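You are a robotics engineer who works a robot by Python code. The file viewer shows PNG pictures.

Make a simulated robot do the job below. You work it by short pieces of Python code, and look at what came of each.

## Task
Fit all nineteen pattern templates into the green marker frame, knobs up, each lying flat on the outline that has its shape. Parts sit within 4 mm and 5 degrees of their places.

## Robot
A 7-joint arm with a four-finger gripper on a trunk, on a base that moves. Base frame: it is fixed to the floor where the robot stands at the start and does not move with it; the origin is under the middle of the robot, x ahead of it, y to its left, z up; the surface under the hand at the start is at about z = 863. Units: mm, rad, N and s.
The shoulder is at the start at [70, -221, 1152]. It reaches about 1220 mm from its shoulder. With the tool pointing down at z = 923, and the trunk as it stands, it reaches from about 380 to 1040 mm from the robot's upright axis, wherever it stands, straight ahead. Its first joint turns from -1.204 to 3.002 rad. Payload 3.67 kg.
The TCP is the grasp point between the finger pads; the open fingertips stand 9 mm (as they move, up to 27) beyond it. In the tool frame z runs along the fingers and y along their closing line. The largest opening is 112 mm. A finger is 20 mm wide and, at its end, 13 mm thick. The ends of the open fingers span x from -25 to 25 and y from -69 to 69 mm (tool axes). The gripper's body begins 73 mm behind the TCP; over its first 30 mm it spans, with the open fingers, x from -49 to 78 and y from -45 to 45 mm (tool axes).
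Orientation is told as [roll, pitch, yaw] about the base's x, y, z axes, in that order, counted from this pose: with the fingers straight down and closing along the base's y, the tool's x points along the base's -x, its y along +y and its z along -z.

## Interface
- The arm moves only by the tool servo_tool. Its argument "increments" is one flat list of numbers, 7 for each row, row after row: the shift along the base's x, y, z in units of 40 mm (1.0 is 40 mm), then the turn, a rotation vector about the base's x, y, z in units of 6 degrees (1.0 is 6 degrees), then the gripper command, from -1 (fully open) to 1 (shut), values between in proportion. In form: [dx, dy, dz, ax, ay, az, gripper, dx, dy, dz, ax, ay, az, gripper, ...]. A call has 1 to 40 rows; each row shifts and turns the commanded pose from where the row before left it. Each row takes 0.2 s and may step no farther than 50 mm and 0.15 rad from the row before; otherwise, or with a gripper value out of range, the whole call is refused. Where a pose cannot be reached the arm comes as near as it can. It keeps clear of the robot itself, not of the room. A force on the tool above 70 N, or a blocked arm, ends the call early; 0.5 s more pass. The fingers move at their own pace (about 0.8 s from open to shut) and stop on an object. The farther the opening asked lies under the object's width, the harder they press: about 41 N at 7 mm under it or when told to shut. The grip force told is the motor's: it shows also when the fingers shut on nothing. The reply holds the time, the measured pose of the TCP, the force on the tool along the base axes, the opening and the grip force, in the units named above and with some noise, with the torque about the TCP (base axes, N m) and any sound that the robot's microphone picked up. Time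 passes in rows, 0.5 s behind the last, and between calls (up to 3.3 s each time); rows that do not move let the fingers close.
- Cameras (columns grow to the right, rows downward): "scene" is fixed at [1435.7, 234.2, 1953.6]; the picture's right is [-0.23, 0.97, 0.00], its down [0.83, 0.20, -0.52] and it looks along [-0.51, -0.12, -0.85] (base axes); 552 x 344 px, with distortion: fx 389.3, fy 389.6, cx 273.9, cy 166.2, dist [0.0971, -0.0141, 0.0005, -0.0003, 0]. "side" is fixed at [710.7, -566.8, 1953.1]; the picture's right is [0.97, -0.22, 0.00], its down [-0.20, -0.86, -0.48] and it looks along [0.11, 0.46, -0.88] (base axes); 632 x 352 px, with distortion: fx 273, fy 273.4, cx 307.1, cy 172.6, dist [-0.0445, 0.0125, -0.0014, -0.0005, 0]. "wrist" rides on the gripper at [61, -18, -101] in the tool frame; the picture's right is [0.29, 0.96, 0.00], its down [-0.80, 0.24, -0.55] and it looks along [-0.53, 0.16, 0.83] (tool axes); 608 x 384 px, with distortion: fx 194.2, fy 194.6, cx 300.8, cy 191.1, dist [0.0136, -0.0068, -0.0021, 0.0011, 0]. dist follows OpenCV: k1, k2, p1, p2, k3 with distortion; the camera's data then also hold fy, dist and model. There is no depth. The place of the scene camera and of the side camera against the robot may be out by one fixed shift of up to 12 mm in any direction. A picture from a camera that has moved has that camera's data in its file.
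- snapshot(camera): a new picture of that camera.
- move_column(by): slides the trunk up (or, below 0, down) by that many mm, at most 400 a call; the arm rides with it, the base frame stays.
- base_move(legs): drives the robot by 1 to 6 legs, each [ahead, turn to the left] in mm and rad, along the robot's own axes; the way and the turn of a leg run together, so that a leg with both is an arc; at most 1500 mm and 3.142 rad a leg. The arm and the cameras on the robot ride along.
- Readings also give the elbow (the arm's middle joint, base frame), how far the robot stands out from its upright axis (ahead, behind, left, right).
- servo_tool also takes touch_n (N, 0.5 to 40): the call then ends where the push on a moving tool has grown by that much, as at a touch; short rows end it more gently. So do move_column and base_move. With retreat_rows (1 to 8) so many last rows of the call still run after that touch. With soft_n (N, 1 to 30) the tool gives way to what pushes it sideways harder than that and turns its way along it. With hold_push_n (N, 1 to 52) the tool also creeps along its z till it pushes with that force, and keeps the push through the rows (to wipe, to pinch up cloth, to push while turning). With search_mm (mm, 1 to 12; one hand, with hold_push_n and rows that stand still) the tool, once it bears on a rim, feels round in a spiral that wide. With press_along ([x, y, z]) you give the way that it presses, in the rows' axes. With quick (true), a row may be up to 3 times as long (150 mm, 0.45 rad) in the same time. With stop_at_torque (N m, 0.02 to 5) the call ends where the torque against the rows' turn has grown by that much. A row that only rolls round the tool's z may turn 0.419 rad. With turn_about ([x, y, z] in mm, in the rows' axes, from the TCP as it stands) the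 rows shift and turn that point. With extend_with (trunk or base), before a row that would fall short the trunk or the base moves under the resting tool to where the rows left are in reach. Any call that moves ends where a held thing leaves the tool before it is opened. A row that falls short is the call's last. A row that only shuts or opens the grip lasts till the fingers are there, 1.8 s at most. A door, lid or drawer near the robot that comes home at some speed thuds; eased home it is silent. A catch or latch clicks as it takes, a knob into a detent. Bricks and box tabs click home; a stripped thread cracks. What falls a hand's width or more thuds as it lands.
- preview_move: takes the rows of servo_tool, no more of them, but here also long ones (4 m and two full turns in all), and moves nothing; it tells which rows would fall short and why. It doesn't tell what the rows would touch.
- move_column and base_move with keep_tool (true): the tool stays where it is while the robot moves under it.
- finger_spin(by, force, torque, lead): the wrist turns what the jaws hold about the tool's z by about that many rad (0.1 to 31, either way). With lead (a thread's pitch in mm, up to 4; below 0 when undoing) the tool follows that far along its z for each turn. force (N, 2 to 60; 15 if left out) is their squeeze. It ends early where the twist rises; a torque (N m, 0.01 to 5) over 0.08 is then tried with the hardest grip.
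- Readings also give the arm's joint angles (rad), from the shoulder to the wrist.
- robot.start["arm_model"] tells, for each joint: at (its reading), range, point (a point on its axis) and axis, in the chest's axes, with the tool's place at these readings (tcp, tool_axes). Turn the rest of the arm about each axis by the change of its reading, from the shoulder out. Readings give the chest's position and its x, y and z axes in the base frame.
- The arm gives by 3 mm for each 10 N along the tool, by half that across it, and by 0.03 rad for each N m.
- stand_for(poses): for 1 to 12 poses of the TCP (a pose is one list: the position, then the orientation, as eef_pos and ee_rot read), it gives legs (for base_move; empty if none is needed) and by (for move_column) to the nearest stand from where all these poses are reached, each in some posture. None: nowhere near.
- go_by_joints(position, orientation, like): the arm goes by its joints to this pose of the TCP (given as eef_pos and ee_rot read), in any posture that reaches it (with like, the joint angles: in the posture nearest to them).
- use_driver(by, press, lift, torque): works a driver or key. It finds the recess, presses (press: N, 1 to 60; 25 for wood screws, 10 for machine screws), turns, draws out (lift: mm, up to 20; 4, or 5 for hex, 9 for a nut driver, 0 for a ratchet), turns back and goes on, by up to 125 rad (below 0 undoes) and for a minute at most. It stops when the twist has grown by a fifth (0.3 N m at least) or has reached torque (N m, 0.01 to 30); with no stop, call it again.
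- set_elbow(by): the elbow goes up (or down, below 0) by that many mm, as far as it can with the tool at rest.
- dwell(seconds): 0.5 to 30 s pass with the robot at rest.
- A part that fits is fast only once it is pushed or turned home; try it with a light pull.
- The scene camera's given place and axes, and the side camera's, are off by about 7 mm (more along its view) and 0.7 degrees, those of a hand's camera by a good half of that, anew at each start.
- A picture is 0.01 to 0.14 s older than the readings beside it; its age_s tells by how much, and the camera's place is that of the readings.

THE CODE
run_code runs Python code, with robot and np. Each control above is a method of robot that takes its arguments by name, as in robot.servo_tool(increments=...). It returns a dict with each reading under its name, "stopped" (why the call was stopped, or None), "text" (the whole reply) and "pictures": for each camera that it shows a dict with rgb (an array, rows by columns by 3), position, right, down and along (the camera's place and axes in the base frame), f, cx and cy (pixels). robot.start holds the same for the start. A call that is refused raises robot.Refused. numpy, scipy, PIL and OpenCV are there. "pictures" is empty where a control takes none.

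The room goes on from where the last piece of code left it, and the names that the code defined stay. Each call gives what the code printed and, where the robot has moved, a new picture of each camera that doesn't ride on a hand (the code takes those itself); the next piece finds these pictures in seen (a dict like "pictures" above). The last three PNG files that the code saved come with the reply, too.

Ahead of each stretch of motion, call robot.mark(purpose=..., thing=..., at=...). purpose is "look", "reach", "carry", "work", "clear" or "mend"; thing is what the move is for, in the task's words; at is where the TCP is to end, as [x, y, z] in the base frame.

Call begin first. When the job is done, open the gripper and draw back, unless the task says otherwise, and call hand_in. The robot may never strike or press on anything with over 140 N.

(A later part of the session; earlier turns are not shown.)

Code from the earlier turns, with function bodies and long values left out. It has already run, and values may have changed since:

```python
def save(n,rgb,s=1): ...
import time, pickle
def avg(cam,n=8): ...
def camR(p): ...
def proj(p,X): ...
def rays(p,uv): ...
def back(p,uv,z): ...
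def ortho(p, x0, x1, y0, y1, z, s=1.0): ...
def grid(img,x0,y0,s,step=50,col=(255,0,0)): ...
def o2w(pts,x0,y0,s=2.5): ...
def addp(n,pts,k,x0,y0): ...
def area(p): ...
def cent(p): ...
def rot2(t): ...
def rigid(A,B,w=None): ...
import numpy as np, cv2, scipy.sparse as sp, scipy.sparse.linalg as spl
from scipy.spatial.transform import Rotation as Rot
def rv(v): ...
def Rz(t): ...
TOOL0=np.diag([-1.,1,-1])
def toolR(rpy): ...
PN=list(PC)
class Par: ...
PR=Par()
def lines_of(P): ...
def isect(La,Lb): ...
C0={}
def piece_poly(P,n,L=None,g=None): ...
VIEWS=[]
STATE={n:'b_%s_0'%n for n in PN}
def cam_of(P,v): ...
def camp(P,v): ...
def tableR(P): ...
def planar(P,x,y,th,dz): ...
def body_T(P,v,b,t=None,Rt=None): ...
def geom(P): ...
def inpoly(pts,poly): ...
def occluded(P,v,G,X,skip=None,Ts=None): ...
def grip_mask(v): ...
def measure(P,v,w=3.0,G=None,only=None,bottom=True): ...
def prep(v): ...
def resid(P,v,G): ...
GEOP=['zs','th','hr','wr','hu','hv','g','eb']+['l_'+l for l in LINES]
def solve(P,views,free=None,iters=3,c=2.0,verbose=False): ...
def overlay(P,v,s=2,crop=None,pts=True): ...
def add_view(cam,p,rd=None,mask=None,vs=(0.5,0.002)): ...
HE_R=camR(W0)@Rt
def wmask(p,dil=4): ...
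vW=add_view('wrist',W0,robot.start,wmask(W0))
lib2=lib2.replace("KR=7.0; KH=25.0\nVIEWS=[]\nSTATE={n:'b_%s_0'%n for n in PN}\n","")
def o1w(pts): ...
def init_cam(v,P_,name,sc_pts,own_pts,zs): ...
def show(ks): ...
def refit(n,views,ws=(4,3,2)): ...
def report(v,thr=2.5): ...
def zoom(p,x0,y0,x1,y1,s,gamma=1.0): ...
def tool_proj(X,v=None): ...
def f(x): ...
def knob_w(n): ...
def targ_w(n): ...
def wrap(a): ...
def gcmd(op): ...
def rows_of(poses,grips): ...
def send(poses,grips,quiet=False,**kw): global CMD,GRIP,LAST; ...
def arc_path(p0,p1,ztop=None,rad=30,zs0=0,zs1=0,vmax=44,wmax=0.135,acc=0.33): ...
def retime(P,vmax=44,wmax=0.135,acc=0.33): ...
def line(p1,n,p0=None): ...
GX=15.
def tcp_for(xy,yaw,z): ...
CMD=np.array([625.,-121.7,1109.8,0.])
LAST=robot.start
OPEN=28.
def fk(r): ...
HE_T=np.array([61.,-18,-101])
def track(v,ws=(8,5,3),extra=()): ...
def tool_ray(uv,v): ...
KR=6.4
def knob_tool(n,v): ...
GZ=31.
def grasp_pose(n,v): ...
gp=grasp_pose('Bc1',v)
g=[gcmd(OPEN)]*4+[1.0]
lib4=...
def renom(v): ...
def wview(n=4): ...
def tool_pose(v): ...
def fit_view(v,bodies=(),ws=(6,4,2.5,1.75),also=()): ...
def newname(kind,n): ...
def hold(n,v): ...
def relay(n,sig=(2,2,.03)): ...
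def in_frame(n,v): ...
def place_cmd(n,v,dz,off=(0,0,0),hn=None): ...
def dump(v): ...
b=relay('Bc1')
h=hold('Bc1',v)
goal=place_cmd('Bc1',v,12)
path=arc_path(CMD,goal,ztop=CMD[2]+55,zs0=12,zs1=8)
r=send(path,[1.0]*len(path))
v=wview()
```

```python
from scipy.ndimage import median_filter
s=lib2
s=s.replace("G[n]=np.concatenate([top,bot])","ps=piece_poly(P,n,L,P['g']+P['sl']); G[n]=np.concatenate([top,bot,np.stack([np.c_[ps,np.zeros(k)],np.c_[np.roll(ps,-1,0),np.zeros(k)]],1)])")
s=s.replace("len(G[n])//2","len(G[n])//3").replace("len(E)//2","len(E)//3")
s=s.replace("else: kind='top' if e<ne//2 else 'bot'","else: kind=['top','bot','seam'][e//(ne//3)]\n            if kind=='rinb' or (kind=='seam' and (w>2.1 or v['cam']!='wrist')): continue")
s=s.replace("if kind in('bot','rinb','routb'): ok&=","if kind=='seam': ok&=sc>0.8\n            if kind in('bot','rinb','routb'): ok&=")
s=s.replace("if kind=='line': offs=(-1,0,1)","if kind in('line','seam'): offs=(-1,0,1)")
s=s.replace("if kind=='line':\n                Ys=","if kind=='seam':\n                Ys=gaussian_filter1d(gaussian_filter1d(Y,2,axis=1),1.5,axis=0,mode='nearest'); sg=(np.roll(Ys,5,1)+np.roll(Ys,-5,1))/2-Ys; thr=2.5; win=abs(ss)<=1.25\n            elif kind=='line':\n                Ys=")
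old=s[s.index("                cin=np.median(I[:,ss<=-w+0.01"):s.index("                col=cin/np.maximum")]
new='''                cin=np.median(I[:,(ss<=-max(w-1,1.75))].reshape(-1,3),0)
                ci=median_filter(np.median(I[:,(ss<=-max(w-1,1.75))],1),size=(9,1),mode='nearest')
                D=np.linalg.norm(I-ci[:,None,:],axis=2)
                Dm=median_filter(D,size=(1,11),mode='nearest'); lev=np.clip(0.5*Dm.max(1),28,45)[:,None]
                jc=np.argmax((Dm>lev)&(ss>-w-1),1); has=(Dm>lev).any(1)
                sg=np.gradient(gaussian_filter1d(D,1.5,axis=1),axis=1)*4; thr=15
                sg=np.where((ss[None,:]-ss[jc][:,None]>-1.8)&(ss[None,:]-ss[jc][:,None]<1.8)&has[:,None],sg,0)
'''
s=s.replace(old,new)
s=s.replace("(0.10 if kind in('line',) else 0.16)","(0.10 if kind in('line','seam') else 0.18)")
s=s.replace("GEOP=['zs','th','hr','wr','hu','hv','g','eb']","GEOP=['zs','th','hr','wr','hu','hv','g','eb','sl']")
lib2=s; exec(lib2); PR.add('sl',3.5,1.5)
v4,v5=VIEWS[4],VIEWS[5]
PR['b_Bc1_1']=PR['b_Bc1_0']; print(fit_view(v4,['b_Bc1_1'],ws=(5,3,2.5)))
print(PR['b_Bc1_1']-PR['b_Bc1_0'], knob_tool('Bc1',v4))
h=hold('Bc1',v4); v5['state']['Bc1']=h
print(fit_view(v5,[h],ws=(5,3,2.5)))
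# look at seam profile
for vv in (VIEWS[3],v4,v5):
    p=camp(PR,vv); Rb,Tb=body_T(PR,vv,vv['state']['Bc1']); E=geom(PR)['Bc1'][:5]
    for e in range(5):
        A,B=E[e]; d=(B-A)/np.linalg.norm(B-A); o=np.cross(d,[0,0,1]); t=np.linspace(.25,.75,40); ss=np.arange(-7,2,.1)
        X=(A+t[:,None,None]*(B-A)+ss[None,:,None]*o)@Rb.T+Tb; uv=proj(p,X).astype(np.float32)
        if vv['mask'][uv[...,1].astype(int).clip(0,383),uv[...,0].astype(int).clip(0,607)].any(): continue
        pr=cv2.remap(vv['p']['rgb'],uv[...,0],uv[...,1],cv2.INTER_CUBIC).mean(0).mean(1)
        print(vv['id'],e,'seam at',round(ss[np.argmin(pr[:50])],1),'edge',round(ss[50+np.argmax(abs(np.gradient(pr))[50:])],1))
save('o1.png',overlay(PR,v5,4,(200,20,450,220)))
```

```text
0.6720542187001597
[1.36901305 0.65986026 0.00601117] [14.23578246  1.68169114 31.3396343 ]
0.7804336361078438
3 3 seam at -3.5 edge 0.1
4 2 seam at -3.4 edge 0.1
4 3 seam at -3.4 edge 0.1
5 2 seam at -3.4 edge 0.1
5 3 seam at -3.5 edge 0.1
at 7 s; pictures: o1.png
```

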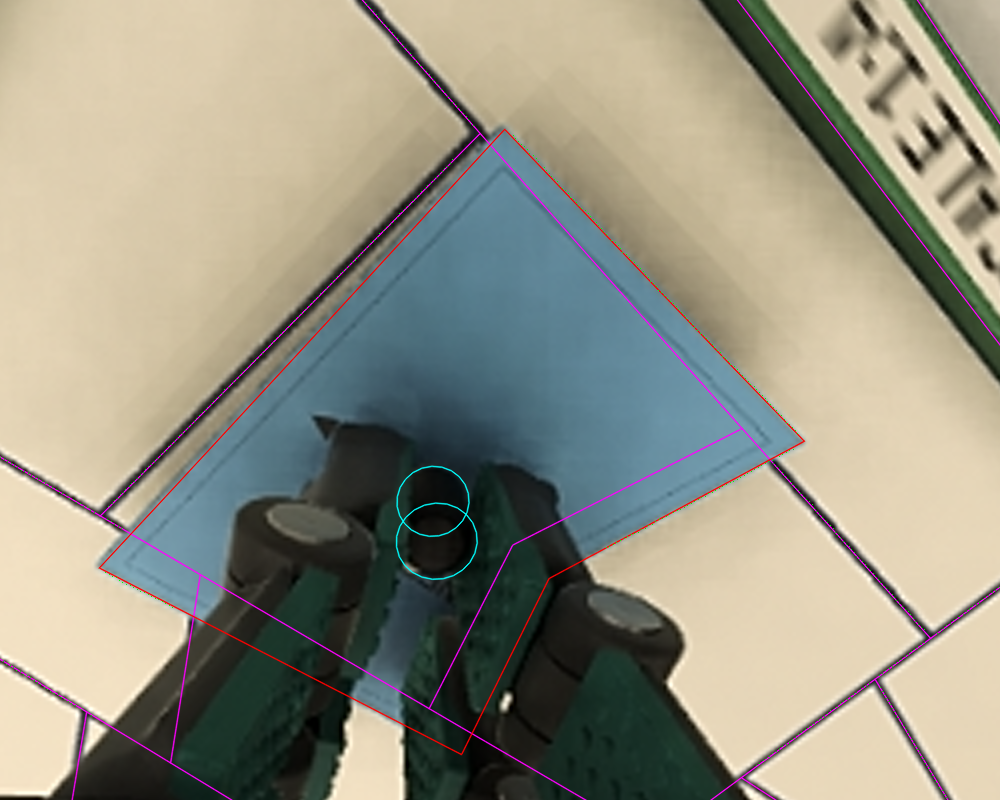

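```python
def remeasure(views,w=1.75):
    G=geom(PR)
    for vv in views: measure(PR,vv,w,G=G,bottom=vv['cam']=='wrist')
t0=time.time()
for k in range(2):
    remeasure(VIEWS); print(solve(PR,VIEWS,iters=2),time.time()-t0)
show(['z0']+GEOP[:9]+['fp','he','bias',h])
for vv in VIEWS: report(vv)
for vv in VIEWS[2:]: dump(vv)
print(np.round(in_frame('Bc1',v5),4))
save('o1.png',overlay(PR,v5,4,(130,0,500,250)))
```

```text
0.4108795793794031 6.543888568878174
0.4040406434969384 12.991078853607178
z0 858.12 +- [0.67]
zs 5.56 +- [0.09]
th 8.17 +- [0.06]
hr 14.13 +- [0.08]
wr 15.52 +- [0.1]
hu 150.51 +- [0.22]
hv 240.5 +- [0.34]
g 0.52 +- [0.06]
eb 0.57 +- [0.16]
sl 3.53 +- [0.04]
fp [721.1585  97.2508  -0.1848] +- [1.1643 1.0144 0.0028]
he [-1.6463  1.1849 -0.3027  0.0067  0.007  -0.0003] +- [0.6181 0.6308 0.4325 0.0011 0.0012 0.0029]
bias [ 0.    0.07 -0.09  0.    0.15 -0.43  0.    0.13  0.12] +- [0.3  0.03 0.04 0.3  0.03 0.08 0.3  0.04 0.04]
h_Bc1_1 [17.1443 -0.5946 31.1787 -0.3459 -0.0031 -0.0022] +- [0.647  0.664  0.3714 0.0033 0.0033 0.0056]
0 scene 228 med 0.37 [('F', 26, 'rin', 0.63), ('F', 26, 'rin', 0.56)]
1 side 192 med 0.55 [('Bc1', 0, 'top', -0.81), ('Os2', 3, 'top', 0.84), ('Bc2', 3, 'top', -1.06), ('Bc2', 3, 'top', -0.94), ('Bv2', 0, 'top', -0.84), ('Bv2', 0, 'top', -1.05), ('Om3', 2, 'top', -0.93)]
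2 wrist 156 med 0.29 [('F', 24, 'rin', 1.14), ('F', 24, 'rin', 0.76)]
3 wrist 90 med 0.51 []
4 wrist 66 med 0.52 []
5 wrist 104 med 0.39 []
view 2 tool [ 623.5  -121.19 1110.68] 0.0002 [-0.0016 -0.0002] tool-cmd [-1.5   0.51  0.88] 0.0002 n 156
view 3 tool [ 551.98 -363.17  940.34] -0.609 [ 0.0027 -0.    ] tool-cmd [-1.52 -0.17  0.34] 0.0019 n 90
view 4 tool [ 551.88 -360.73  897.56] -0.6085 [0.004  0.0018] tool-cmd [-1.65  0.32  0.37] 0.0023 n 66
view 5 tool [639.57 -27.48 914.7 ] 0.202 [0.0014 0.0026] tool-cmd [-1.87  0.76  0.13] -0.0002 n 104
[-2.54    2.7152  0.0409 11.7001  0.0002 -0.0017]
at 7 s; pictures: o1.png
```

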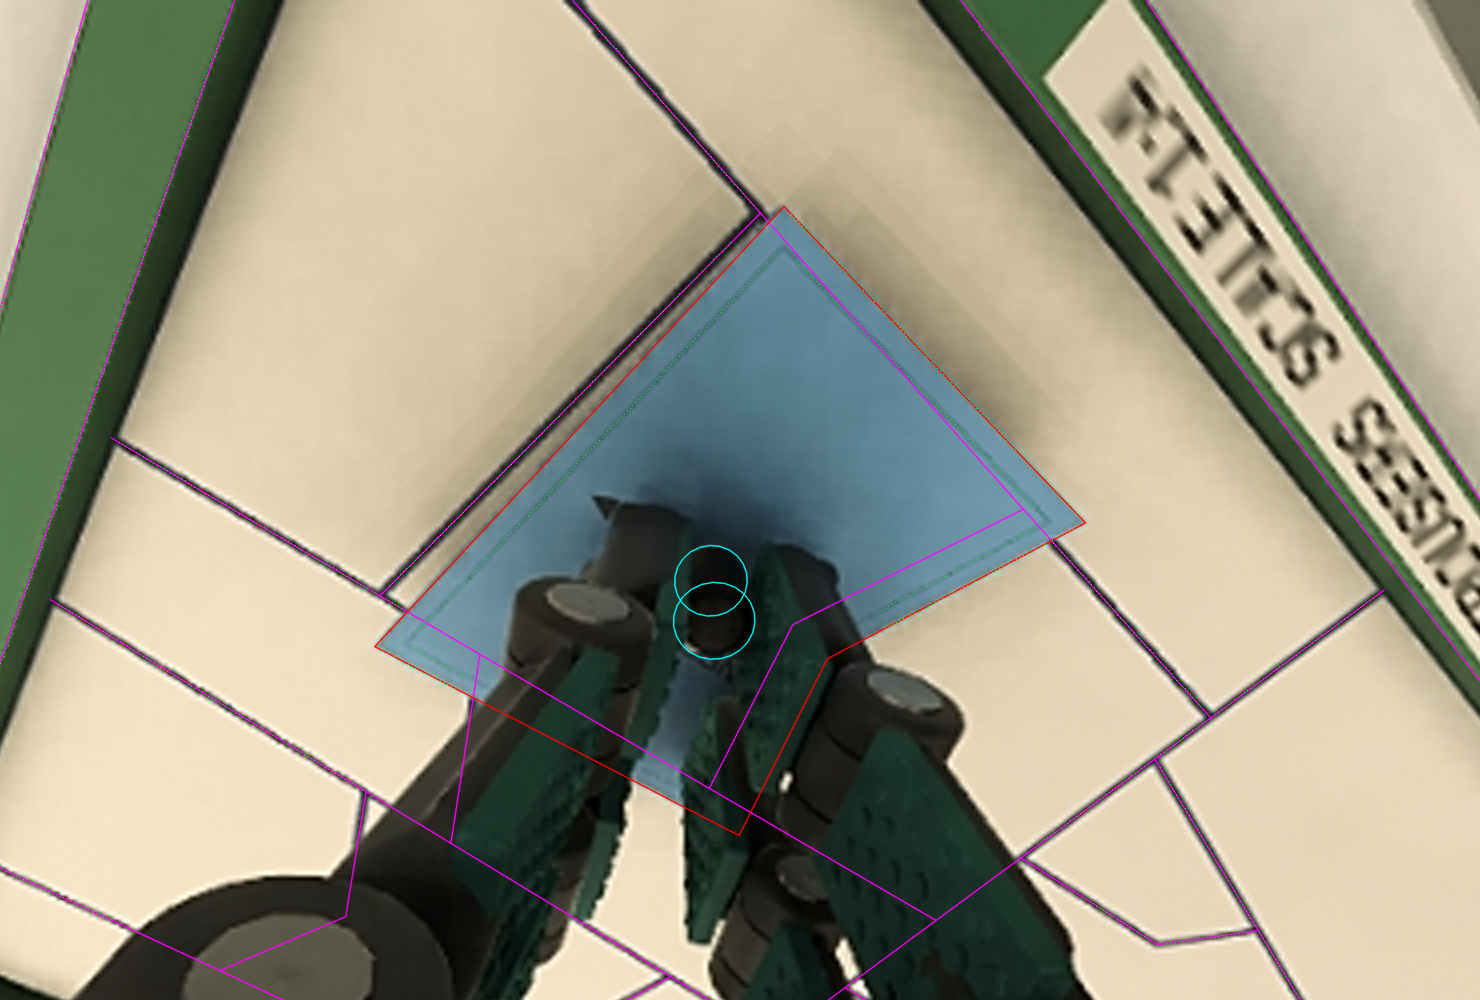

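```python
goal=place_cmd('Bc1',v5,3); print(goal-CMD)
r=send(line(goal,3),[1.0]*3)
v=wview(); print(fit_view(v,[h],ws=(3,2,1.75))); dump(v); report(v); print(np.round(PR[h],4),np.round(in_frame('Bc1',v),4))
```

```text
[ 2.14677636 -3.82413341 -8.69998322 -0.04085318]
t 8.3 cmd [643.6 -32.1 905.9] 0.1613 pos [641.5, -32.4, 906.2] [0.005, 0.001, 0.166] F [-1.5, -0.5, -0.1] op 13.2 41.2 
0.4688109722137196
view 6 tool [642.21 -31.82 906.83] 0.1661 [0.0022 0.0026] tool-cmd [-1.37  0.25  0.97] 0.0048 n 94
6 wrist 94 med 0.47 []
[17.1346 -0.5951 31.2124 -0.3465 -0.0033 -0.0027] [ 0.6129 -0.466   0.0044  3.7964  0.0004 -0.001 ]
at 8 s; pictures: scene, side
```

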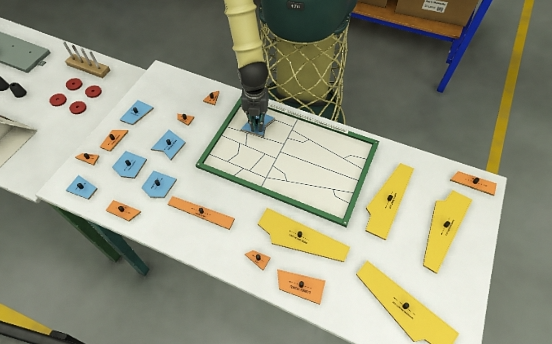

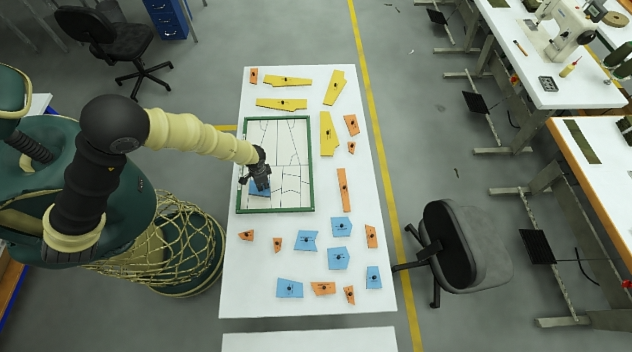

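```python
goal=place_cmd('Bc1',v,-1.0); print(goal-CMD)
mid=goal.copy(); mid[2]=CMD[2]-1.5
r=send([mid,goal,goal,goal],[1.0]*4,touch_n=8); print(r['text'])
v=wview(); print(fit_view(v,[h],ws=(3,2,1.75))); dump(v); report(v); print(np.round(PR[h],4),np.round(in_frame('Bc1',v),4))
save('o1.png',overlay(PR,v,4,(130,0,500,250),pts=False))
```

```text
[-0.50246424  0.49690532 -4.79637133 -0.00435801]
t 9.2 cmd [643.1 -31.6 901.1] 0.157 pos [642.1, -30.6, 904.6] [0.004, 0.003, 0.157] F [-0.9, 0.5, 3.1] op 13.2 40.6 
time: 9.2
eef_pos: [642.1, -30.6, 904.6]
ee_rot: [0.004, 0.003, 0.157]
contact_force: [-0.9, 0.5, 3.1]
mean force: [0.26, 0.54, 3.21]
ft_torque: [-0.01, 0.06, -0.02]
opening: 13.2
finger_force: 40.6
joint angles: [2.459, -0.091, 0.33, 1.995, -0.288, -0.49, 0.412]
elbow: [421.1, -160.7, 1532.0]
joints allow a turn about the tool's z of: [0.873, -4.189]
trunk travel left (down, up): [-600.0, 240.0]
robot x, y, heading: [-2.0, -1.1, -0.002]
stands out: [713.0, 280.0, 300.0, 300.0]
chest position: [-0.6, 0.8, 1152.8]
chest axes: [[1.0, 0.0, 0.0], [0.0, 1.0, 0.0001], [0.0, -0.0001, 1.0]]
0.4475059644204892
view 7 tool [641.84 -31.12 903.7 ] 0.1571 [0.0017 0.0035] tool-cmd [-1.24  0.45  2.64] 0.0002 n 88
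7 wrist 88 med 0.45 []
[17.1118 -0.6027 31.1985 -0.3462 -0.0032 -0.003 ] [ 0.068   0.268  -0.0042  0.7043 -0.     -0.0015]
at 9 s; pictures: scene, side, o1.png
```

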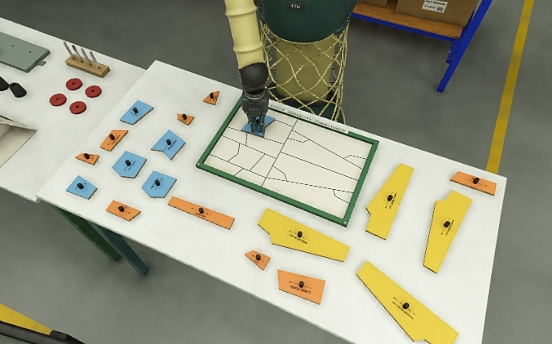

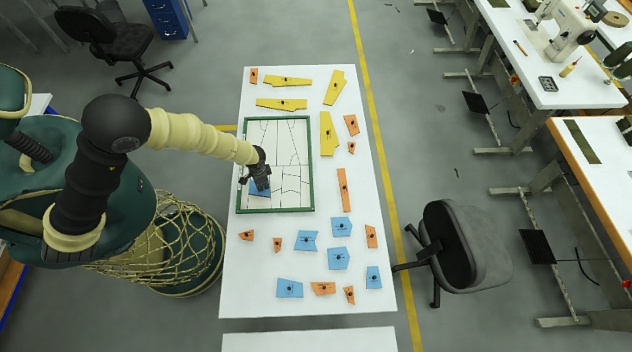

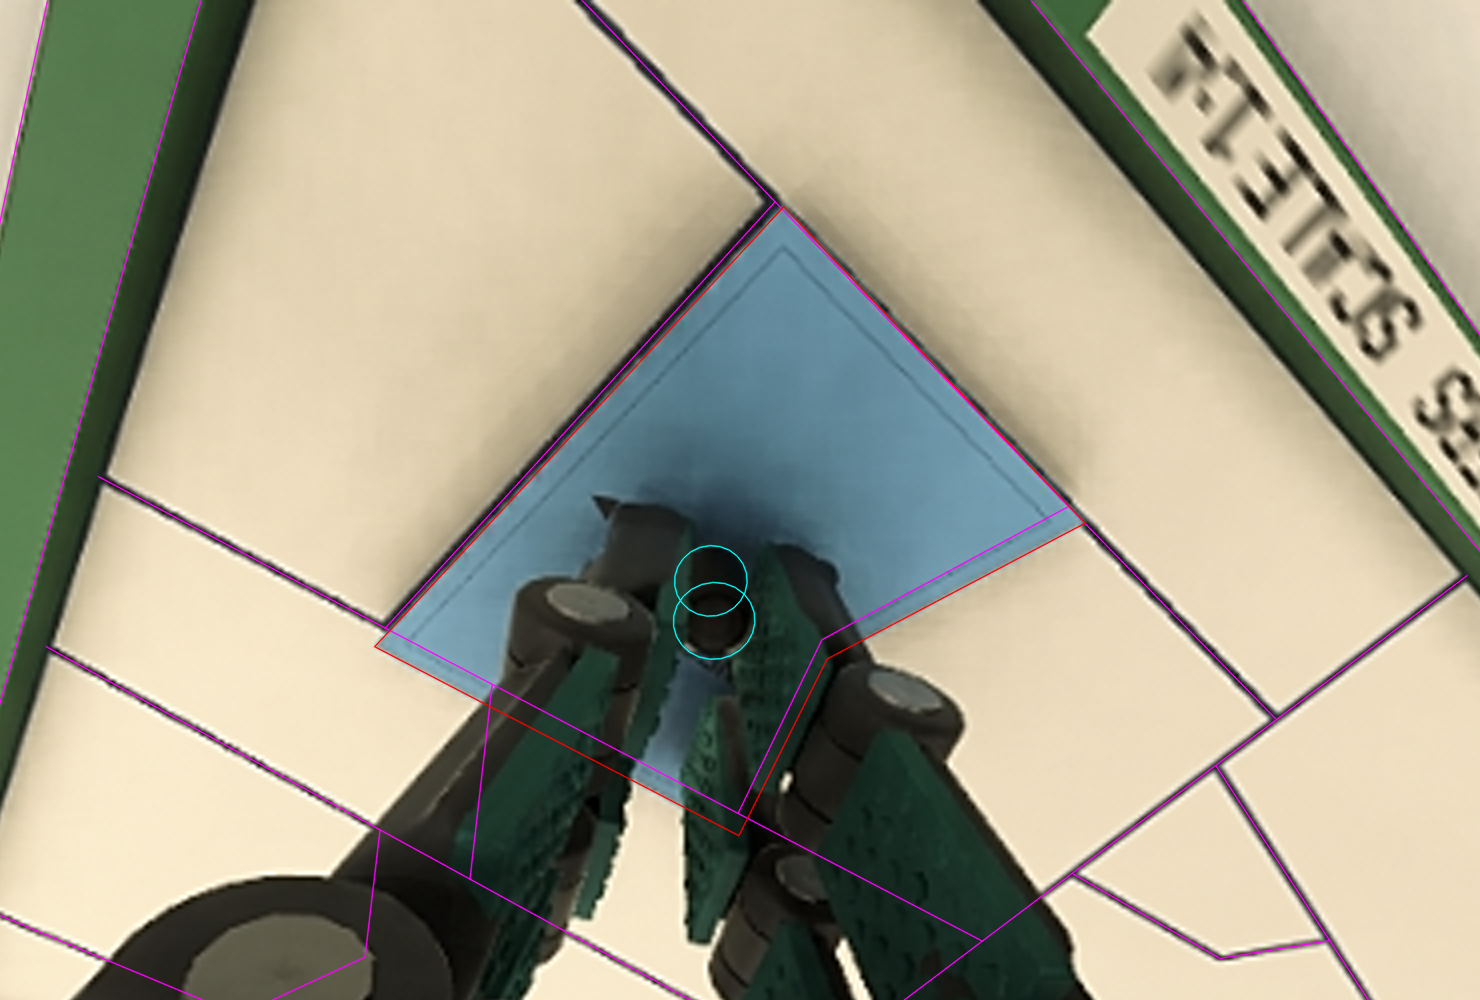

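```python
lib2=lib2.replace("f[2]+q[2],P['th']+P['zs'])","f[2]+q[2],P['th']+P['zs']+P['zq'])").replace("used=set(GEOP+['z0','fp','tilt','bias'])","used=set(GEOP+['z0','fp','tilt','bias','zq'])")
exec(lib2); PR.add('zq',0.3,0.6)
lib4=lib4.replace("q[2]-PR['zs']-PR['th'],","q[2]-PR['zs']-PR['th']-PR['zq'],").replace("PR['zs']+PR['th']+dz]","PR['zs']+PR['th']+PR['zq']+dz]")
lib4+=r'''
def let_go(n,v):
    q=in_frame(n,v); nm=newname('p',n); PR.add(nm,q[:3],[0.7,0.7,0.012]); STATE[n]=nm; return nm
'''
exec(lib4)
pn=let_go('Bc1',v); q0=PR[pn].copy()
up=CMD+np.array([0,0,40,0])
robot.mark(purpose='clear',thing='blue notched pattern template',at=[float(x) for x in up[:3]])
path=[CMD.copy()]+list(line(up,3))
r=send(path,[gcmd(OPEN)]*len(path))
v=wview(); print(fit_view(v,[pn],ws=(4,2.5,1.75))); print(solve(PR,VIEWS,iters=2)); dump(v); report(v); print(q0,PR[pn]); show(['z0','zq']+GEOP[:9]+['fp','he','bias',h])
for vv in VIEWS[2:]: dump(vv)
print(np.round(in_frame('Bc1',VIEWS[7]),4))
save('o1.png',overlay(PR,v,4,(130,0,500,250),pts=False))
```

```text
t 11.1 cmd [643.1 -31.6 941.1] 0.157 pos [641.7, -32.5, 941.8] [0.004, 0.002, 0.157] F [-0.2, 0.4, -0.4] op 27.7 0.0 
0.4262948019809172
0.36027222995268626
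view 8 tool [641.61 -31.61 941.65] 0.1571 [0.0029 0.0018] tool-cmd [-1.48 -0.04  0.59] 0.0002 n 122
8 wrist 122 med 0.26 [('Bv2', 10, 'seam', -0.31)]
[ 0.06802091  0.26798186 -0.00424678] [ 0.27878933  0.16376003 -0.00430064]
z0 857.96 +- [0.56]
zq 0.39 +- [0.21]
zs 5.63 +- [0.07]
th 8.31 +- [0.05]
hr 14.17 +- [0.07]
wr 15.43 +- [0.06]
hu 150.55 +- [0.21]
hv 240.49 +- [0.32]
g 0.54 +- [0.05]
eb 0.62 +- [0.14]
sl 3.49 +- [0.03]
fp [721.3205  97.2547  -0.1849] +- [0.9311 0.9005 0.0025]
he [-1.591   1.2561 -0.2812  0.0075  0.0069  0.0001] +- [0.5869 0.6183 0.4185 0.0009 0.0009 0.0026]
bias [ 0.    0.08 -0.08  0.    0.16 -0.43  0.    0.15  0.13] +- [0.3  0.03 0.04 0.3  0.02 0.08 0.3  0.03 0.03]
h_Bc1_1 [17.1114 -0.6229 31.1731 -0.3467 -0.0041 -0.0027] +- [0.634  0.6608 0.371  0.0027 0.0027 0.0053]
view 2 tool [ 623.65 -121.2  1110.64] 0.0002 [-0.0009  0.    ] tool-cmd [-1.35  0.5   0.84] 0.0002 n 156
view 3 tool [ 551.99 -363.16  940.39] -0.6088 [ 0.0031 -0.0001] tool-cmd [-1.51 -0.16  0.39] 0.002 n 90
view 4 tool [ 551.91 -360.71  897.52] -0.6083 [0.0047 0.0019] tool-cmd [-1.62  0.33  0.33] 0.0025 n 66
view 5 tool [639.69 -27.44 914.53] 0.2021 [0.0022 0.0022] tool-cmd [-1.75  0.8  -0.04] -0.0001 n 104
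view 6 tool [642.33 -31.79 906.68] 0.1661 [0.003  0.0023] tool-cmd [-1.25  0.28  0.82] 0.0048 n 94
view 7 tool [641.98 -31.08 903.54] 0.1572 [0.0025 0.0032] tool-cmd [-1.11  0.49  2.48] 0.0002 n 88
view 8 tool [641.61 -31.61 941.65] 0.1571 [0.0029 0.0018] tool-cmd [-1.48 -0.04  0.59] 0.0002 n 122
[ 0.054   0.3004 -0.0046  0.1258  0.0002 -0.0017]
at 11 s; pictures: scene, side, o1.png
```

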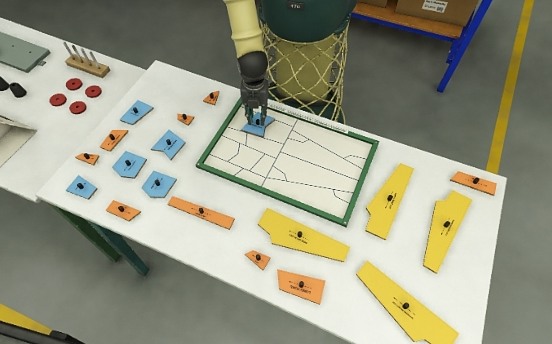

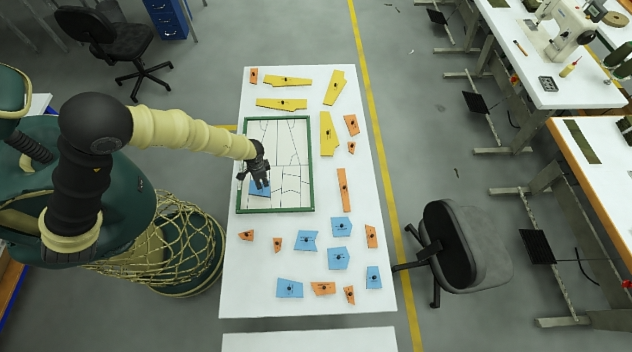

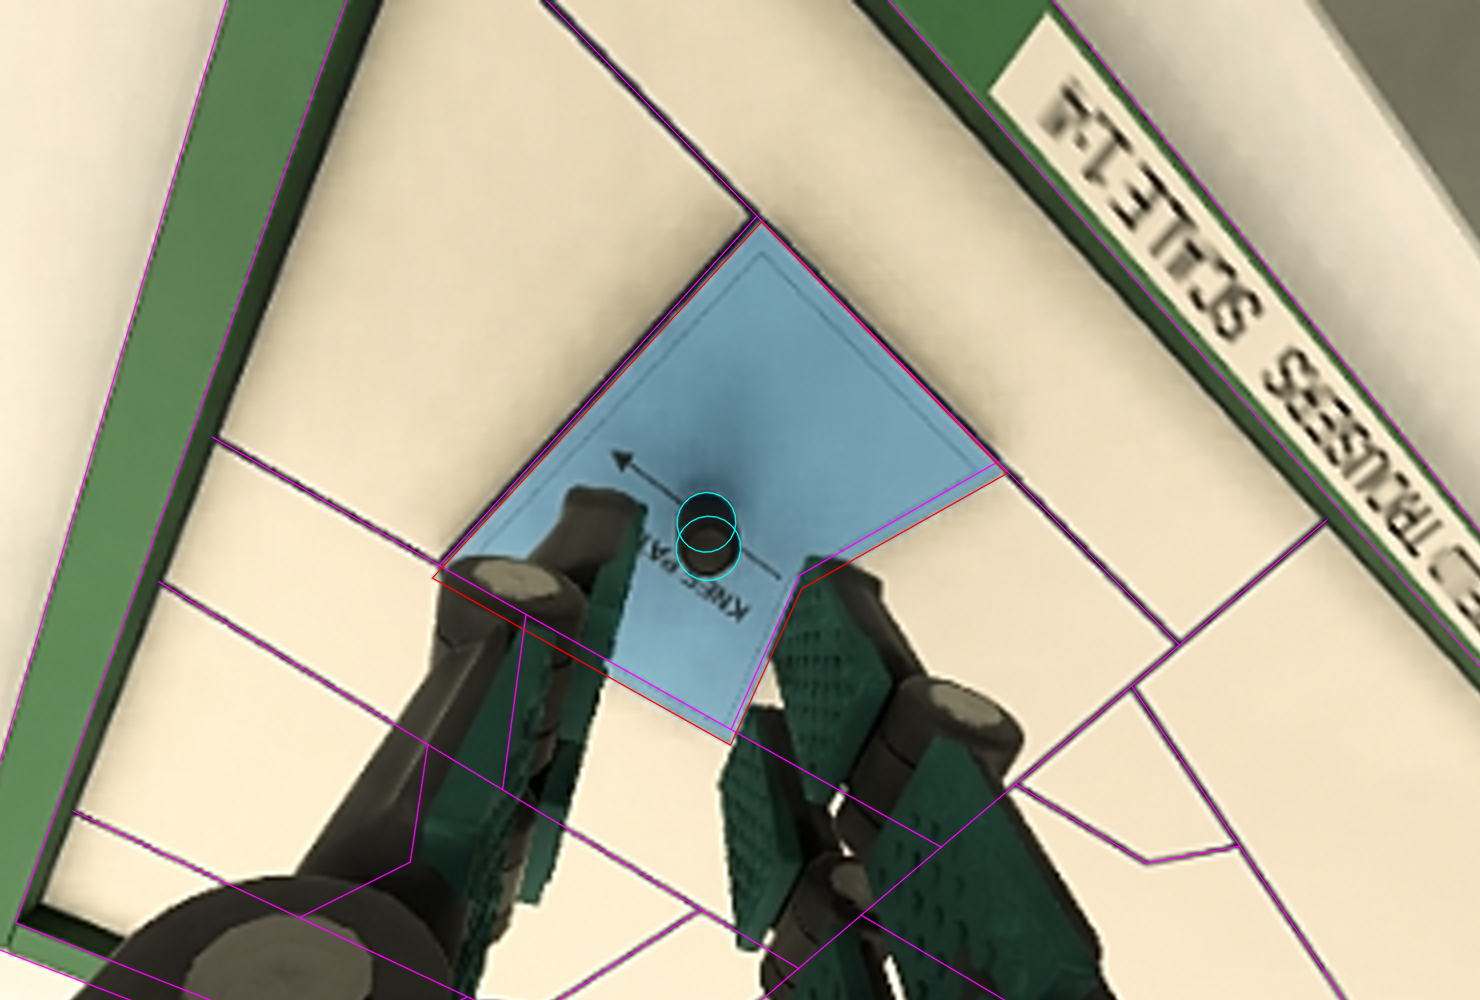

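```python
lib5=r'''
from scipy.optimize import minimize
NAME=dict(Bc1='blue notched pattern template',Bc2='second blue notched pattern template',Bq1='large blue four-sided pattern template',Bq2='small blue four-sided pattern template',Bv1='blue pointed pattern template',Bv2='second blue pointed pattern template',
 Ol='long orange strip pattern template',Om1='short orange pattern template',Om2='narrow orange pattern template',Om3='wide orange pattern template',Om4='slanted orange pattern template',
 Os1='small orange pattern template',Os2='small orange pattern template',Os3='small orange pattern template',Os4='small orange pattern template',Y1='yellow leg pattern template',Y2='yellow leg pattern template',Y3='yellow leg pattern template',Y4='yellow leg pattern template')
def fl(a): return [round(float(x),1) for x in a[:3]]
def sdist(pts,poly):
    a=poly; d=np.roll(poly,-1,0)-a; w=pts[:,None,:]-a[None]; t=np.clip((w*d).sum(2)/(d*d).sum(1),0,1)
    D=np.linalg.norm(w-t[...,None]*d,axis=2).min(1); return np.where(inpoly(pts,poly),-D,D)
def fpoly(n,q): return piece_poly(PR,n)@rot2(q[2]).T+C0[n]+np.array(q[:2])
def gaps(n,q,obst,base):
    p=base@rot2(q[2]).T+C0[n]+np.array(q[:2]); out={}
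    out['rail']=np.r_[PR['hu']-abs(p[:,0]),PR['hv']-abs(p[:,1])]
    for m,o in obst.items(): out[m]=np.r_[sdist(p,o),sdist(o,p)]
    return out
def obstacles(n,future):
    me=fpoly(n,(0,0,0)); o={}
    for m in PN:
        if m==n: continue
        placed=STATE[m][0]=='p'
        if not placed and not future: continue
        p=fpoly(m,PR[STATE[m]] if placed else (0,0,0))
        if min(sdist(me,p).min(),sdist(p,me).min())<5: o[m]=p
    return o
def best_off(n,future,q0=(0,0,0),lam=0.15,lamt=None):
    o=obstacles(n,future); base=piece_poly(PR,n); Rr=np.linalg.norm(base,axis=1).max(); q0=np.array(q0,float); lamt=lam if lamt is None else lamt
    def f(x):
        g=np.concatenate(list(gaps(n,q0+x/[1,1,Rr],o,base).values())); k=6
        return np.log(np.exp(-k*np.clip(g,-5,6)).sum())/k+lam*(x[0]**2+x[1]**2)+lamt*x[2]**2
    x=minimize(f,np.zeros(3),method='Nelder-Mead',options=dict(initial_simplex=np.r_[np.zeros((1,3)),np.eye(3)*.4],xatol=.005,fatol=1e-4)).x
    return q0+x/[1,1,Rr]
def clearance(n,q,future=False):
    return {k:round(float(g.min()),2) for k,g in gaps(n,q,obstacles(n,future),piece_poly(PR,n)).items() if g.min()<5}
def placed_vars(): return [b for b in STATE.values() if b[0]=='p']
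def settle_priors(names,floor):
    "keep what was measured as the prior for later views"
    for b in names:
        if b in PR.sd:
            i=PR.ix[b]; PR.mu[i]=PR.x[i]; PR.sig[i]=np.minimum(PR.sig[i],np.hypot(PR.sd[b],floor))
def knob_room(xy,yaw,n):
    "least room between the finger ends and other knobs"
    best=(99,None)
    for m in PN:
        if m==n or STATE[m][0]=='h': continue
        d=rot2(-yaw)@(knob_w(m)[:2]-xy); e=np.hypot(max(-10-d[0],d[0]-40,0),max(abs(d[1])-(OPEN/2+17),0))-KR
        if e<best[0]: best=(round(float(e),1),m)
    return best
def last_off():
    v=[x for x in VIEWS if x['cam']=='wrist'][-1]; return tool_pose(v)[0]-v['cmd']
def check_path(path,g):
    pv=robot.preview_move(increments=rows_of(path,g))
    if 'every row is in reach' not in pv['text']: raise RuntimeError(pv['text'])
def reach(n,yaw):
    k=knob_w(n); off=last_off(); goal=tcp_for(k,yaw,k[2]+GZ+38)-off*[1,1,1,0]
    print('room pick',knob_room(k[:2],yaw,n))
    path=arc_path(CMD,goal,ztop=max(CMD[2],goal[2])+8); g=[gcmd(OPEN)]*len(path); check_path(path,g)
    robot.mark(purpose='reach',thing=NAME[n],at=fl(goal-[0,0,38,0]))
    r=send(path,g); assert not r['stopped']
    v=wview(); b=STATE[n]; old=PR[b].copy(); m=fit_view(v,[b]); dump(v); report(v)
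    own=np.array([x*o[4] for o,x in zip(v['obs'],resid(PR,v,geom(PR))) if o[0]==n])
    print('med',round(m,2),'own edges',len(own)//2,'rms px',np.round(own.std(),2),'max',np.round(abs(own).max(),2),'moved',np.round(PR[b]-old,3),'knob',np.round(knob_tool(n,v),1))
    save('o1.png',overlay(PR,v,2,(60,0,560,290),pts=False))
    assert len(own)>=6 and abs(own).max()<1.2 and np.hypot(*(knob_tool(n,v)[:2]-[GX,0]))<6
    return v
def grasp(n,v):
    k=knob_tool(n,v); gp=CMD+np.r_[cam_of(PR,v)[3]@(k-np.array([GX,GY,GZ])),0]
    r=send(list(line(gp,4))+[gp],[gcmd(OPEN)]*4+[1.0]); assert not r['stopped'] and 10<r['opening']<16
    v=wview(); b0=STATE[n]; b=relay(n); v['state'][n]=b; m=fit_view(v,[b],ws=(4,2.5,1.75)); dump(v); report(v)
    print('shift in grasp',np.round(PR[b]-PR[b0],3),'knob',np.round(knob_tool(n,v),1)); hold(n,v); return v
def look(n,ws=(3,2,1.75)):
    v=wview(); h=STATE[n]; m=fit_view(v,[h],ws=ws); dump(v); report(v); q=in_frame(n,v)
    print('  med',round(m,2),'own',len(v['ei'].get(n,[]))//2,'hand',np.round(PR[h],4),'\n  in frame',np.round(q,4),'clear',clearance(n,q)); return v,q
def carry(n,v,dz=13):
    final=best_off(n,True); entry=best_off(n,False,final,lam=0.3,lamt=1.0)
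    goal=place_cmd(n,v,dz,entry); print('final',np.round(final,4),clearance(n,final,True),'entry',np.round(entry,4),clearance(n,entry),'room',knob_room(targ_w(n),goal[3],n))
    path=list(arc_path(CMD,goal,ztop=goal[2]+42,zs0=22,zs1=16))+[goal]; g=[1.0]*len(path); check_path(path,g)
    robot.mark(purpose='carry',thing=NAME[n],at=fl(goal-[0,0,dz,0]))
    r=send(path,g); assert not r['stopped'] and r['opening']>10
    v,q=look(n,ws=(5,3,2,1.75)); save('o2.png',overlay(PR,v,3,(0,0,608,300),pts=False))
    return v,q,final,entry
'''
exec(lib5); GY=1.0
v=reach('Ol',np.radians(-8))
v=grasp('Ol',v)
v,q,final,entry=carry('Ol',v)
```

```text
room pick (99, None)
t 13.9 cmd [1003.4 -112.8  934.7] -0.1396 pos [1002.3, -112.7, 935.6] [0.004, 0.0, -0.137] F [-0.5, 0.0, 0.4] op 27.7 0.1 
view 9 tool [1001.1  -112.62  935.71] -0.1372 [0.0024 0.    ] tool-cmd [-2.29  0.2   1.04] 0.0024 n 104
9 wrist 104 med 0.84 [('Bv2', 12, 'seam', 0.27), ('Om2', 4, 'bot', -0.57), ('Om2', 4, 'bot', -0.5), ('Ol', 9, 'seam', -0.54), ('Ol', 9, 'seam', -0.54), ('Y1', 12, 'seam', -0.32), ('Os4', 0, 'top', -0.48), ('Os4', 0, 'top', -0.49), ('Os4', 3, 'top', 0.8), ('Os4', 3, 'top', 0.55), ('Os4', 5, 'bot', -0.53), ('Os4', 5, 'bot', -0.62), ('Os4', 11, 'seam', 1.05), ('Os4', 11, 'seam', 0.88)]
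med 0.84 own edges 8 rms px 0.19 max 0.54 moved [ 0.051 -0.054  0.001] knob [14.1 -0.3 69.5]
t 15.5 cmd [1004.1 -114.1  896.2] -0.1396 pos [1002.9, -115.3, 896.7] [0.004, 0.0, -0.137] F [0.3, 0.1, 0.2] op 13.3 40.7 
view 10 tool [1001.55 -114.57  896.48] -0.1369 [ 0.0027 -0.0006] tool-cmd [-2.56 -0.44  0.27] 0.0027 n 96
10 wrist 96 med 1.01 [('Bv2', 2, 'top', 0.45), ('Bv2', 8, 'bot', -0.48), ('Bv2', 8, 'bot', -0.47), ('Bv2', 11, 'seam', -0.29), ('Bv2', 11, 'seam', -0.33), ('Om2', 4, 'bot', -0.49), ('Om2', 4, 'bot', -0.47), ('Om2', 10, 'seam', 0.36), ('Y1', 6, 'bot', -0.46), ('Y1', 6, 'bot', -0.6), ('Y1', 12, 'seam', -0.4), ('Y1', 12, 'seam', -0.53), ('Os4', 0, 'top', -0.47), ('Os4', 0, 'top', -0.47), ('Os4', 3, 'top', 0.82), ('Os4', 3, 'top', 0.54), ('Os4', 5, 'bot', -0.55), ('Os4', 5, 'bot', -0.6), ('Os4', 9, 'seam', -0.44), ('Os4', 9, 'seam', -0.36), ('Os4', 11, 'seam', 1.01), ('Os4', 11, 'seam', 0.96)]
shift in grasp [-0.261 -0.561 -0.   ] knob [15.   1.1 30.2]
final [-0.1273 -0.064   0.    ] {'rail': 1.03, 'Bc1': 1.37, 'Bq1': 1.2, 'Bv1': 1.21, 'Y4': 1.14} entry [ 0.0722  0.2401 -0.0001] {'rail': 1.22, 'Bc1': 1.19} room (18.2, 'Bc1')
t 18.9 cmd [583.9 -10.1 915.3] -0.1941 pos [582.4, -10.3, 915.7] [-0.003, 0.001, -0.195] F [-1.0, 0.0, 0.3] op 13.3 40.7 
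view 11 tool [581.7   -9.69 915.53] -0.1958 [-0.0043 -0.0005] tool-cmd [-2.17  0.38  0.27] -0.0017 n 114
11 wrist 114 med 0.46 [('F', 27, 'rin', -0.54), ('F', 28, 'rout', -0.55), ('F', 31, 'rout', -1.23), ('F', 31, 'rout', -1.17), ('Os2', 9, 'seam', 0.38), ('Y3', 5, 'top', -1.38)]
  med 0.46 own 8 hand [17.0123 -0.5669 30.2417  0.0055 -0.0051 -0.0028] 
  in frame [ 0.296   1.189  -0.0054 12.9733  0.0033 -0.0094] clear {'rail': 0.88, 'Bc1': 1.13}
at 19 s; pictures: scene, side, o1.png, o2.png
```

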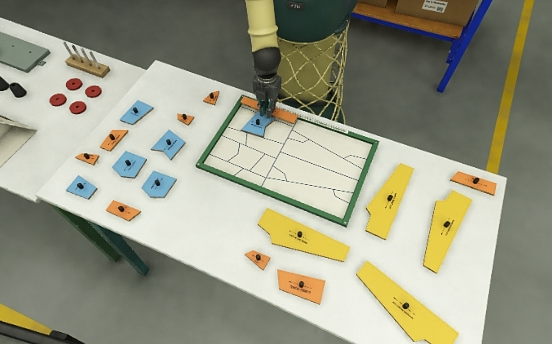

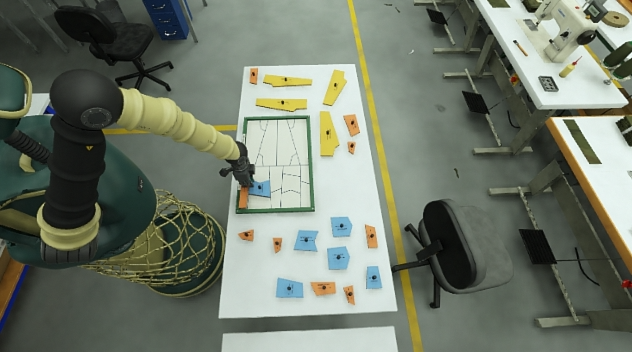

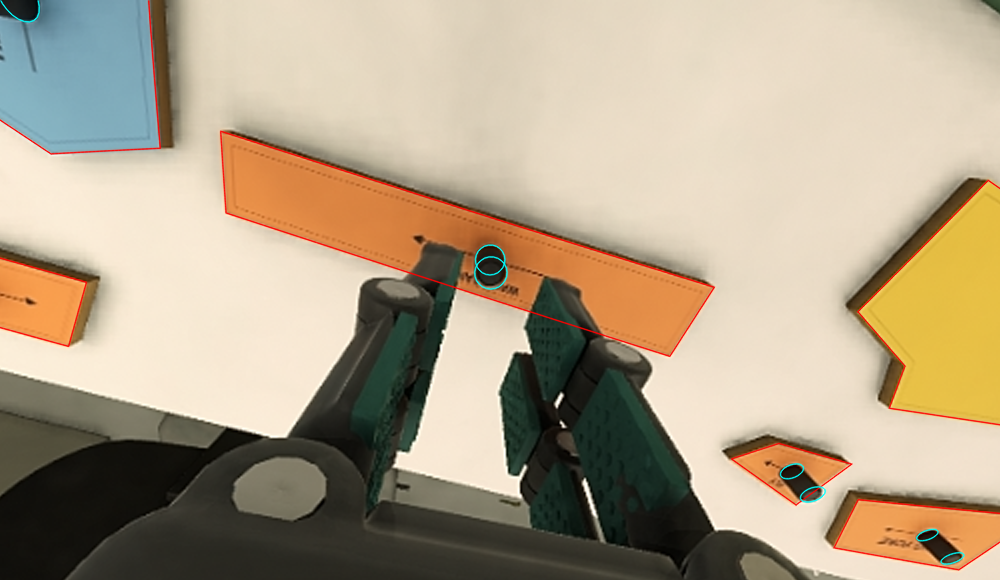

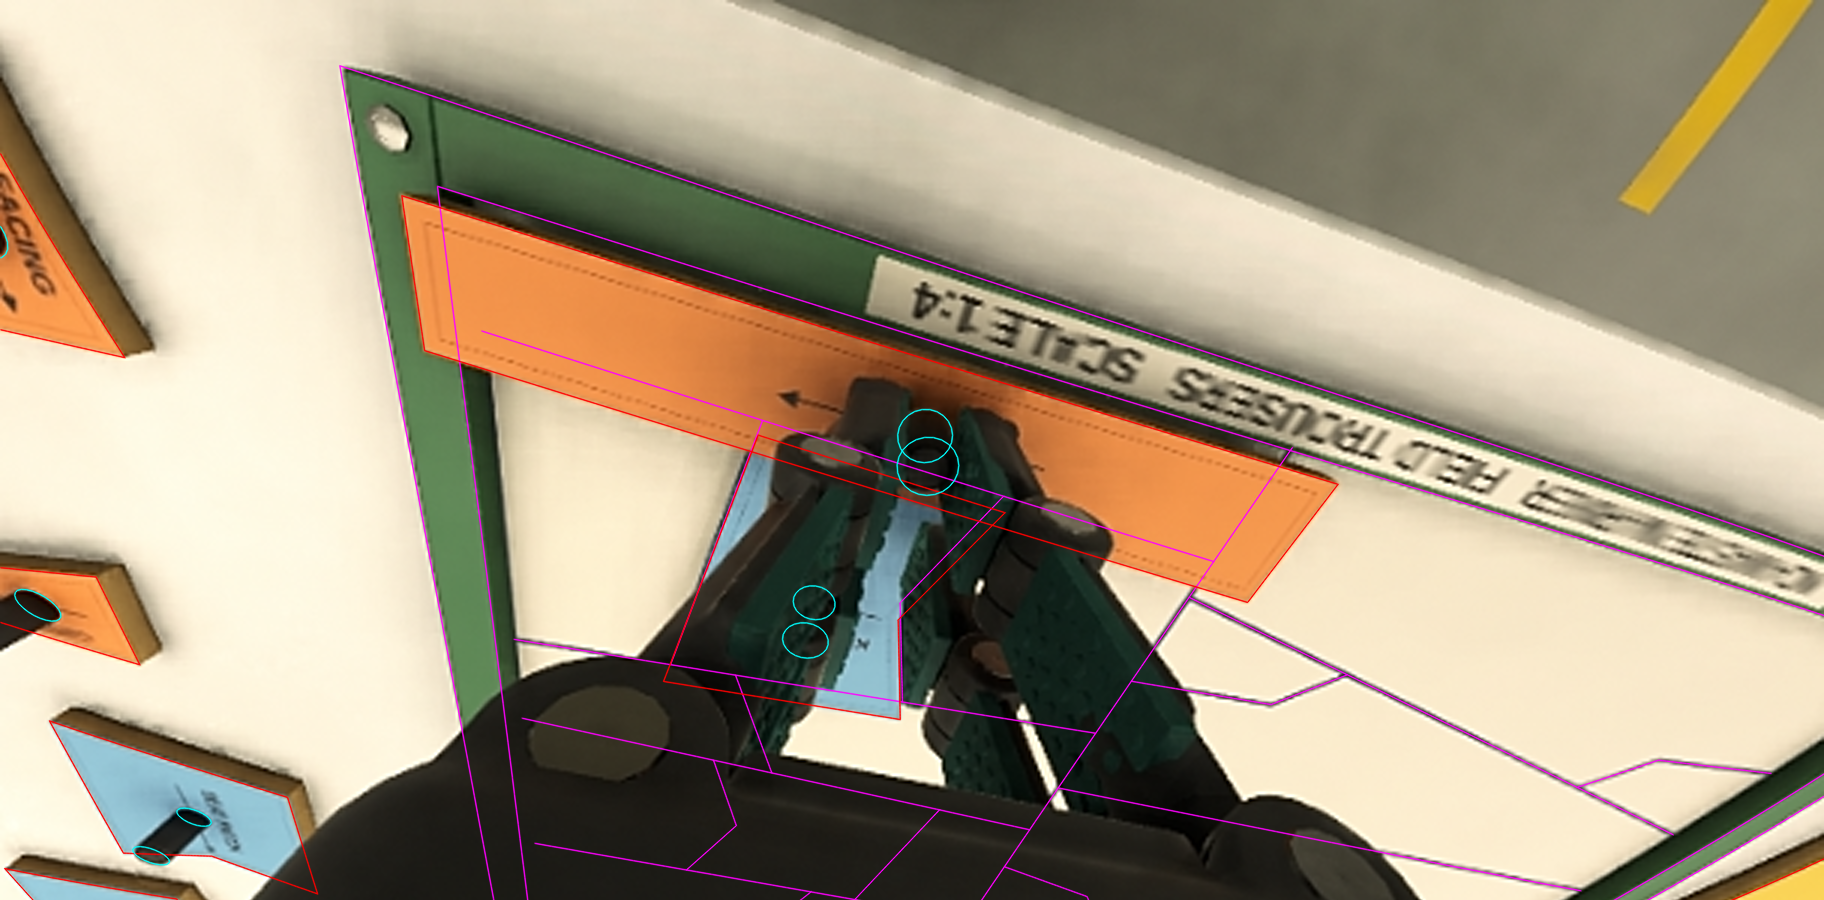

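```python
def bundle(views=None,iters=2,rem=False):
    views=views or VIEWS; t0=time.time()
    if rem: remeasure(views)
    m=solve(PR,views,iters=iters); print('bundle',len(views),round(m,3),round(time.time()-t0),'s',{k:round(float(PR[k]),2) for k in ['z0','zq']+GEOP[:9]},np.round(PR['he'],4),np.round(PR['fp'],4))
bundle(); bundle(rem=True)
for vv in VIEWS[-3:]: report(vv); dump(vv)
q=in_frame('Ol',v); print(np.round(q,4),clearance('Ol',q),PR['p_Bc1_0'])
final=best_off('Ol',True); entry=best_off('Ol',False,final,lam=0.3,lamt=1.0)+[0,0.4,0]; print(final,entry)
goal=place_cmd('Ol',v,10.5,entry); print(goal-CMD)
r=send([goal,goal],[1.0]*2)
v,q=look('Ol')
```

```text
bundle 12 0.393 3 s {'z0': 858.12, 'zq': 0.36, 'zs': 5.58, 'th': 8.25, 'hr': 14.11, 'wr': 15.39, 'hu': 150.7, 'hv': 240.64, 'g': 0.5, 'eb': 0.63, 'sl': 3.52} [-1.4565  1.1927 -0.3542  0.0077  0.0065  0.0009] [721.7196  97.188   -0.1856]
bundle 12 0.398 11 s {'z0': 858.11, 'zq': 0.39, 'zs': 5.59, 'th': 8.25, 'hr': 14.11, 'wr': 15.38, 'hu': 150.7, 'hv': 240.62, 'g': 0.5, 'eb': 0.6, 'sl': 3.51} [-1.451   1.1969 -0.3478  0.0077  0.0065  0.0009] [721.712   97.1731  -0.1856]
9 wrist 102 med 0.37 [('Om2', 4, 'bot', -0.52), ('Ol', 9, 'seam', -0.43), ('Ol', 9, 'seam', -0.4)]
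view 9 tool [1001.56 -112.8   935.93] -0.1366 [0.0023 0.0002] tool-cmd [-1.83  0.02  1.26] 0.0031 n 102
10 wrist 94 med 0.43 []
view 10 tool [1002.08 -114.79  896.62] -0.1363 [ 0.0027 -0.0004] tool-cmd [-2.03 -0.65  0.42] 0.0034 n 94
11 wrist 114 med 0.38 [('F', 27, 'rin', -0.49), ('F', 31, 'rout', -1.23), ('F', 31, 'rout', -1.18), ('Os2', 9, 'seam', 0.3), ('Y3', 5, 'top', -1.35)]
view 11 tool [581.98  -9.67 915.6 ] -0.1956 [-0.0042 -0.0002] tool-cmd [-1.89  0.39  0.35] -0.0016 n 114
[ 0.3301  1.0687 -0.0049 13.0269  0.0003 -0.0077] {'rail': 0.91, 'Bc1': 1.02} [ 0.28813229  0.18286068 -0.00402406]
[-0.13775711 -0.07094848  0.00001902] [ 0.06813166  0.6360888  -0.00013358]
[-0.32566998 -0.29642461 -2.52688454  0.0047946 ]
t 19.5 cmd [583.5 -10.4 912.7] -0.1893 pos [583.5, -10.8, 913.2] [-0.004, 0.001, -0.185] F [-0.7, -0.9, -1.1] op 13.3 40.7 
view 12 tool [582.39 -10.27 913.11] -0.1854 [-0.004   0.0004] tool-cmd [-1.16  0.09  0.38] 0.0038 n 112
12 wrist 112 med 0.51 [('F', 27, 'rin', -0.53), ('F', 27, 'rin', -0.63), ('F', 31, 'rout', -1.19), ('F', 31, 'rout', -1.18), ('Os2', 9, 'seam', 0.3)]
  med 0.51 own 8 hand [16.9305 -0.6626 30.2203  0.0051 -0.0035  0.0002] 
  in frame [ 0.828   0.3948  0.0052 10.5427 -0.0005 -0.0075] clear {'rail': 1.4, 'Bc1': 0.19}
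at 19 s; pictures: scene, side
```

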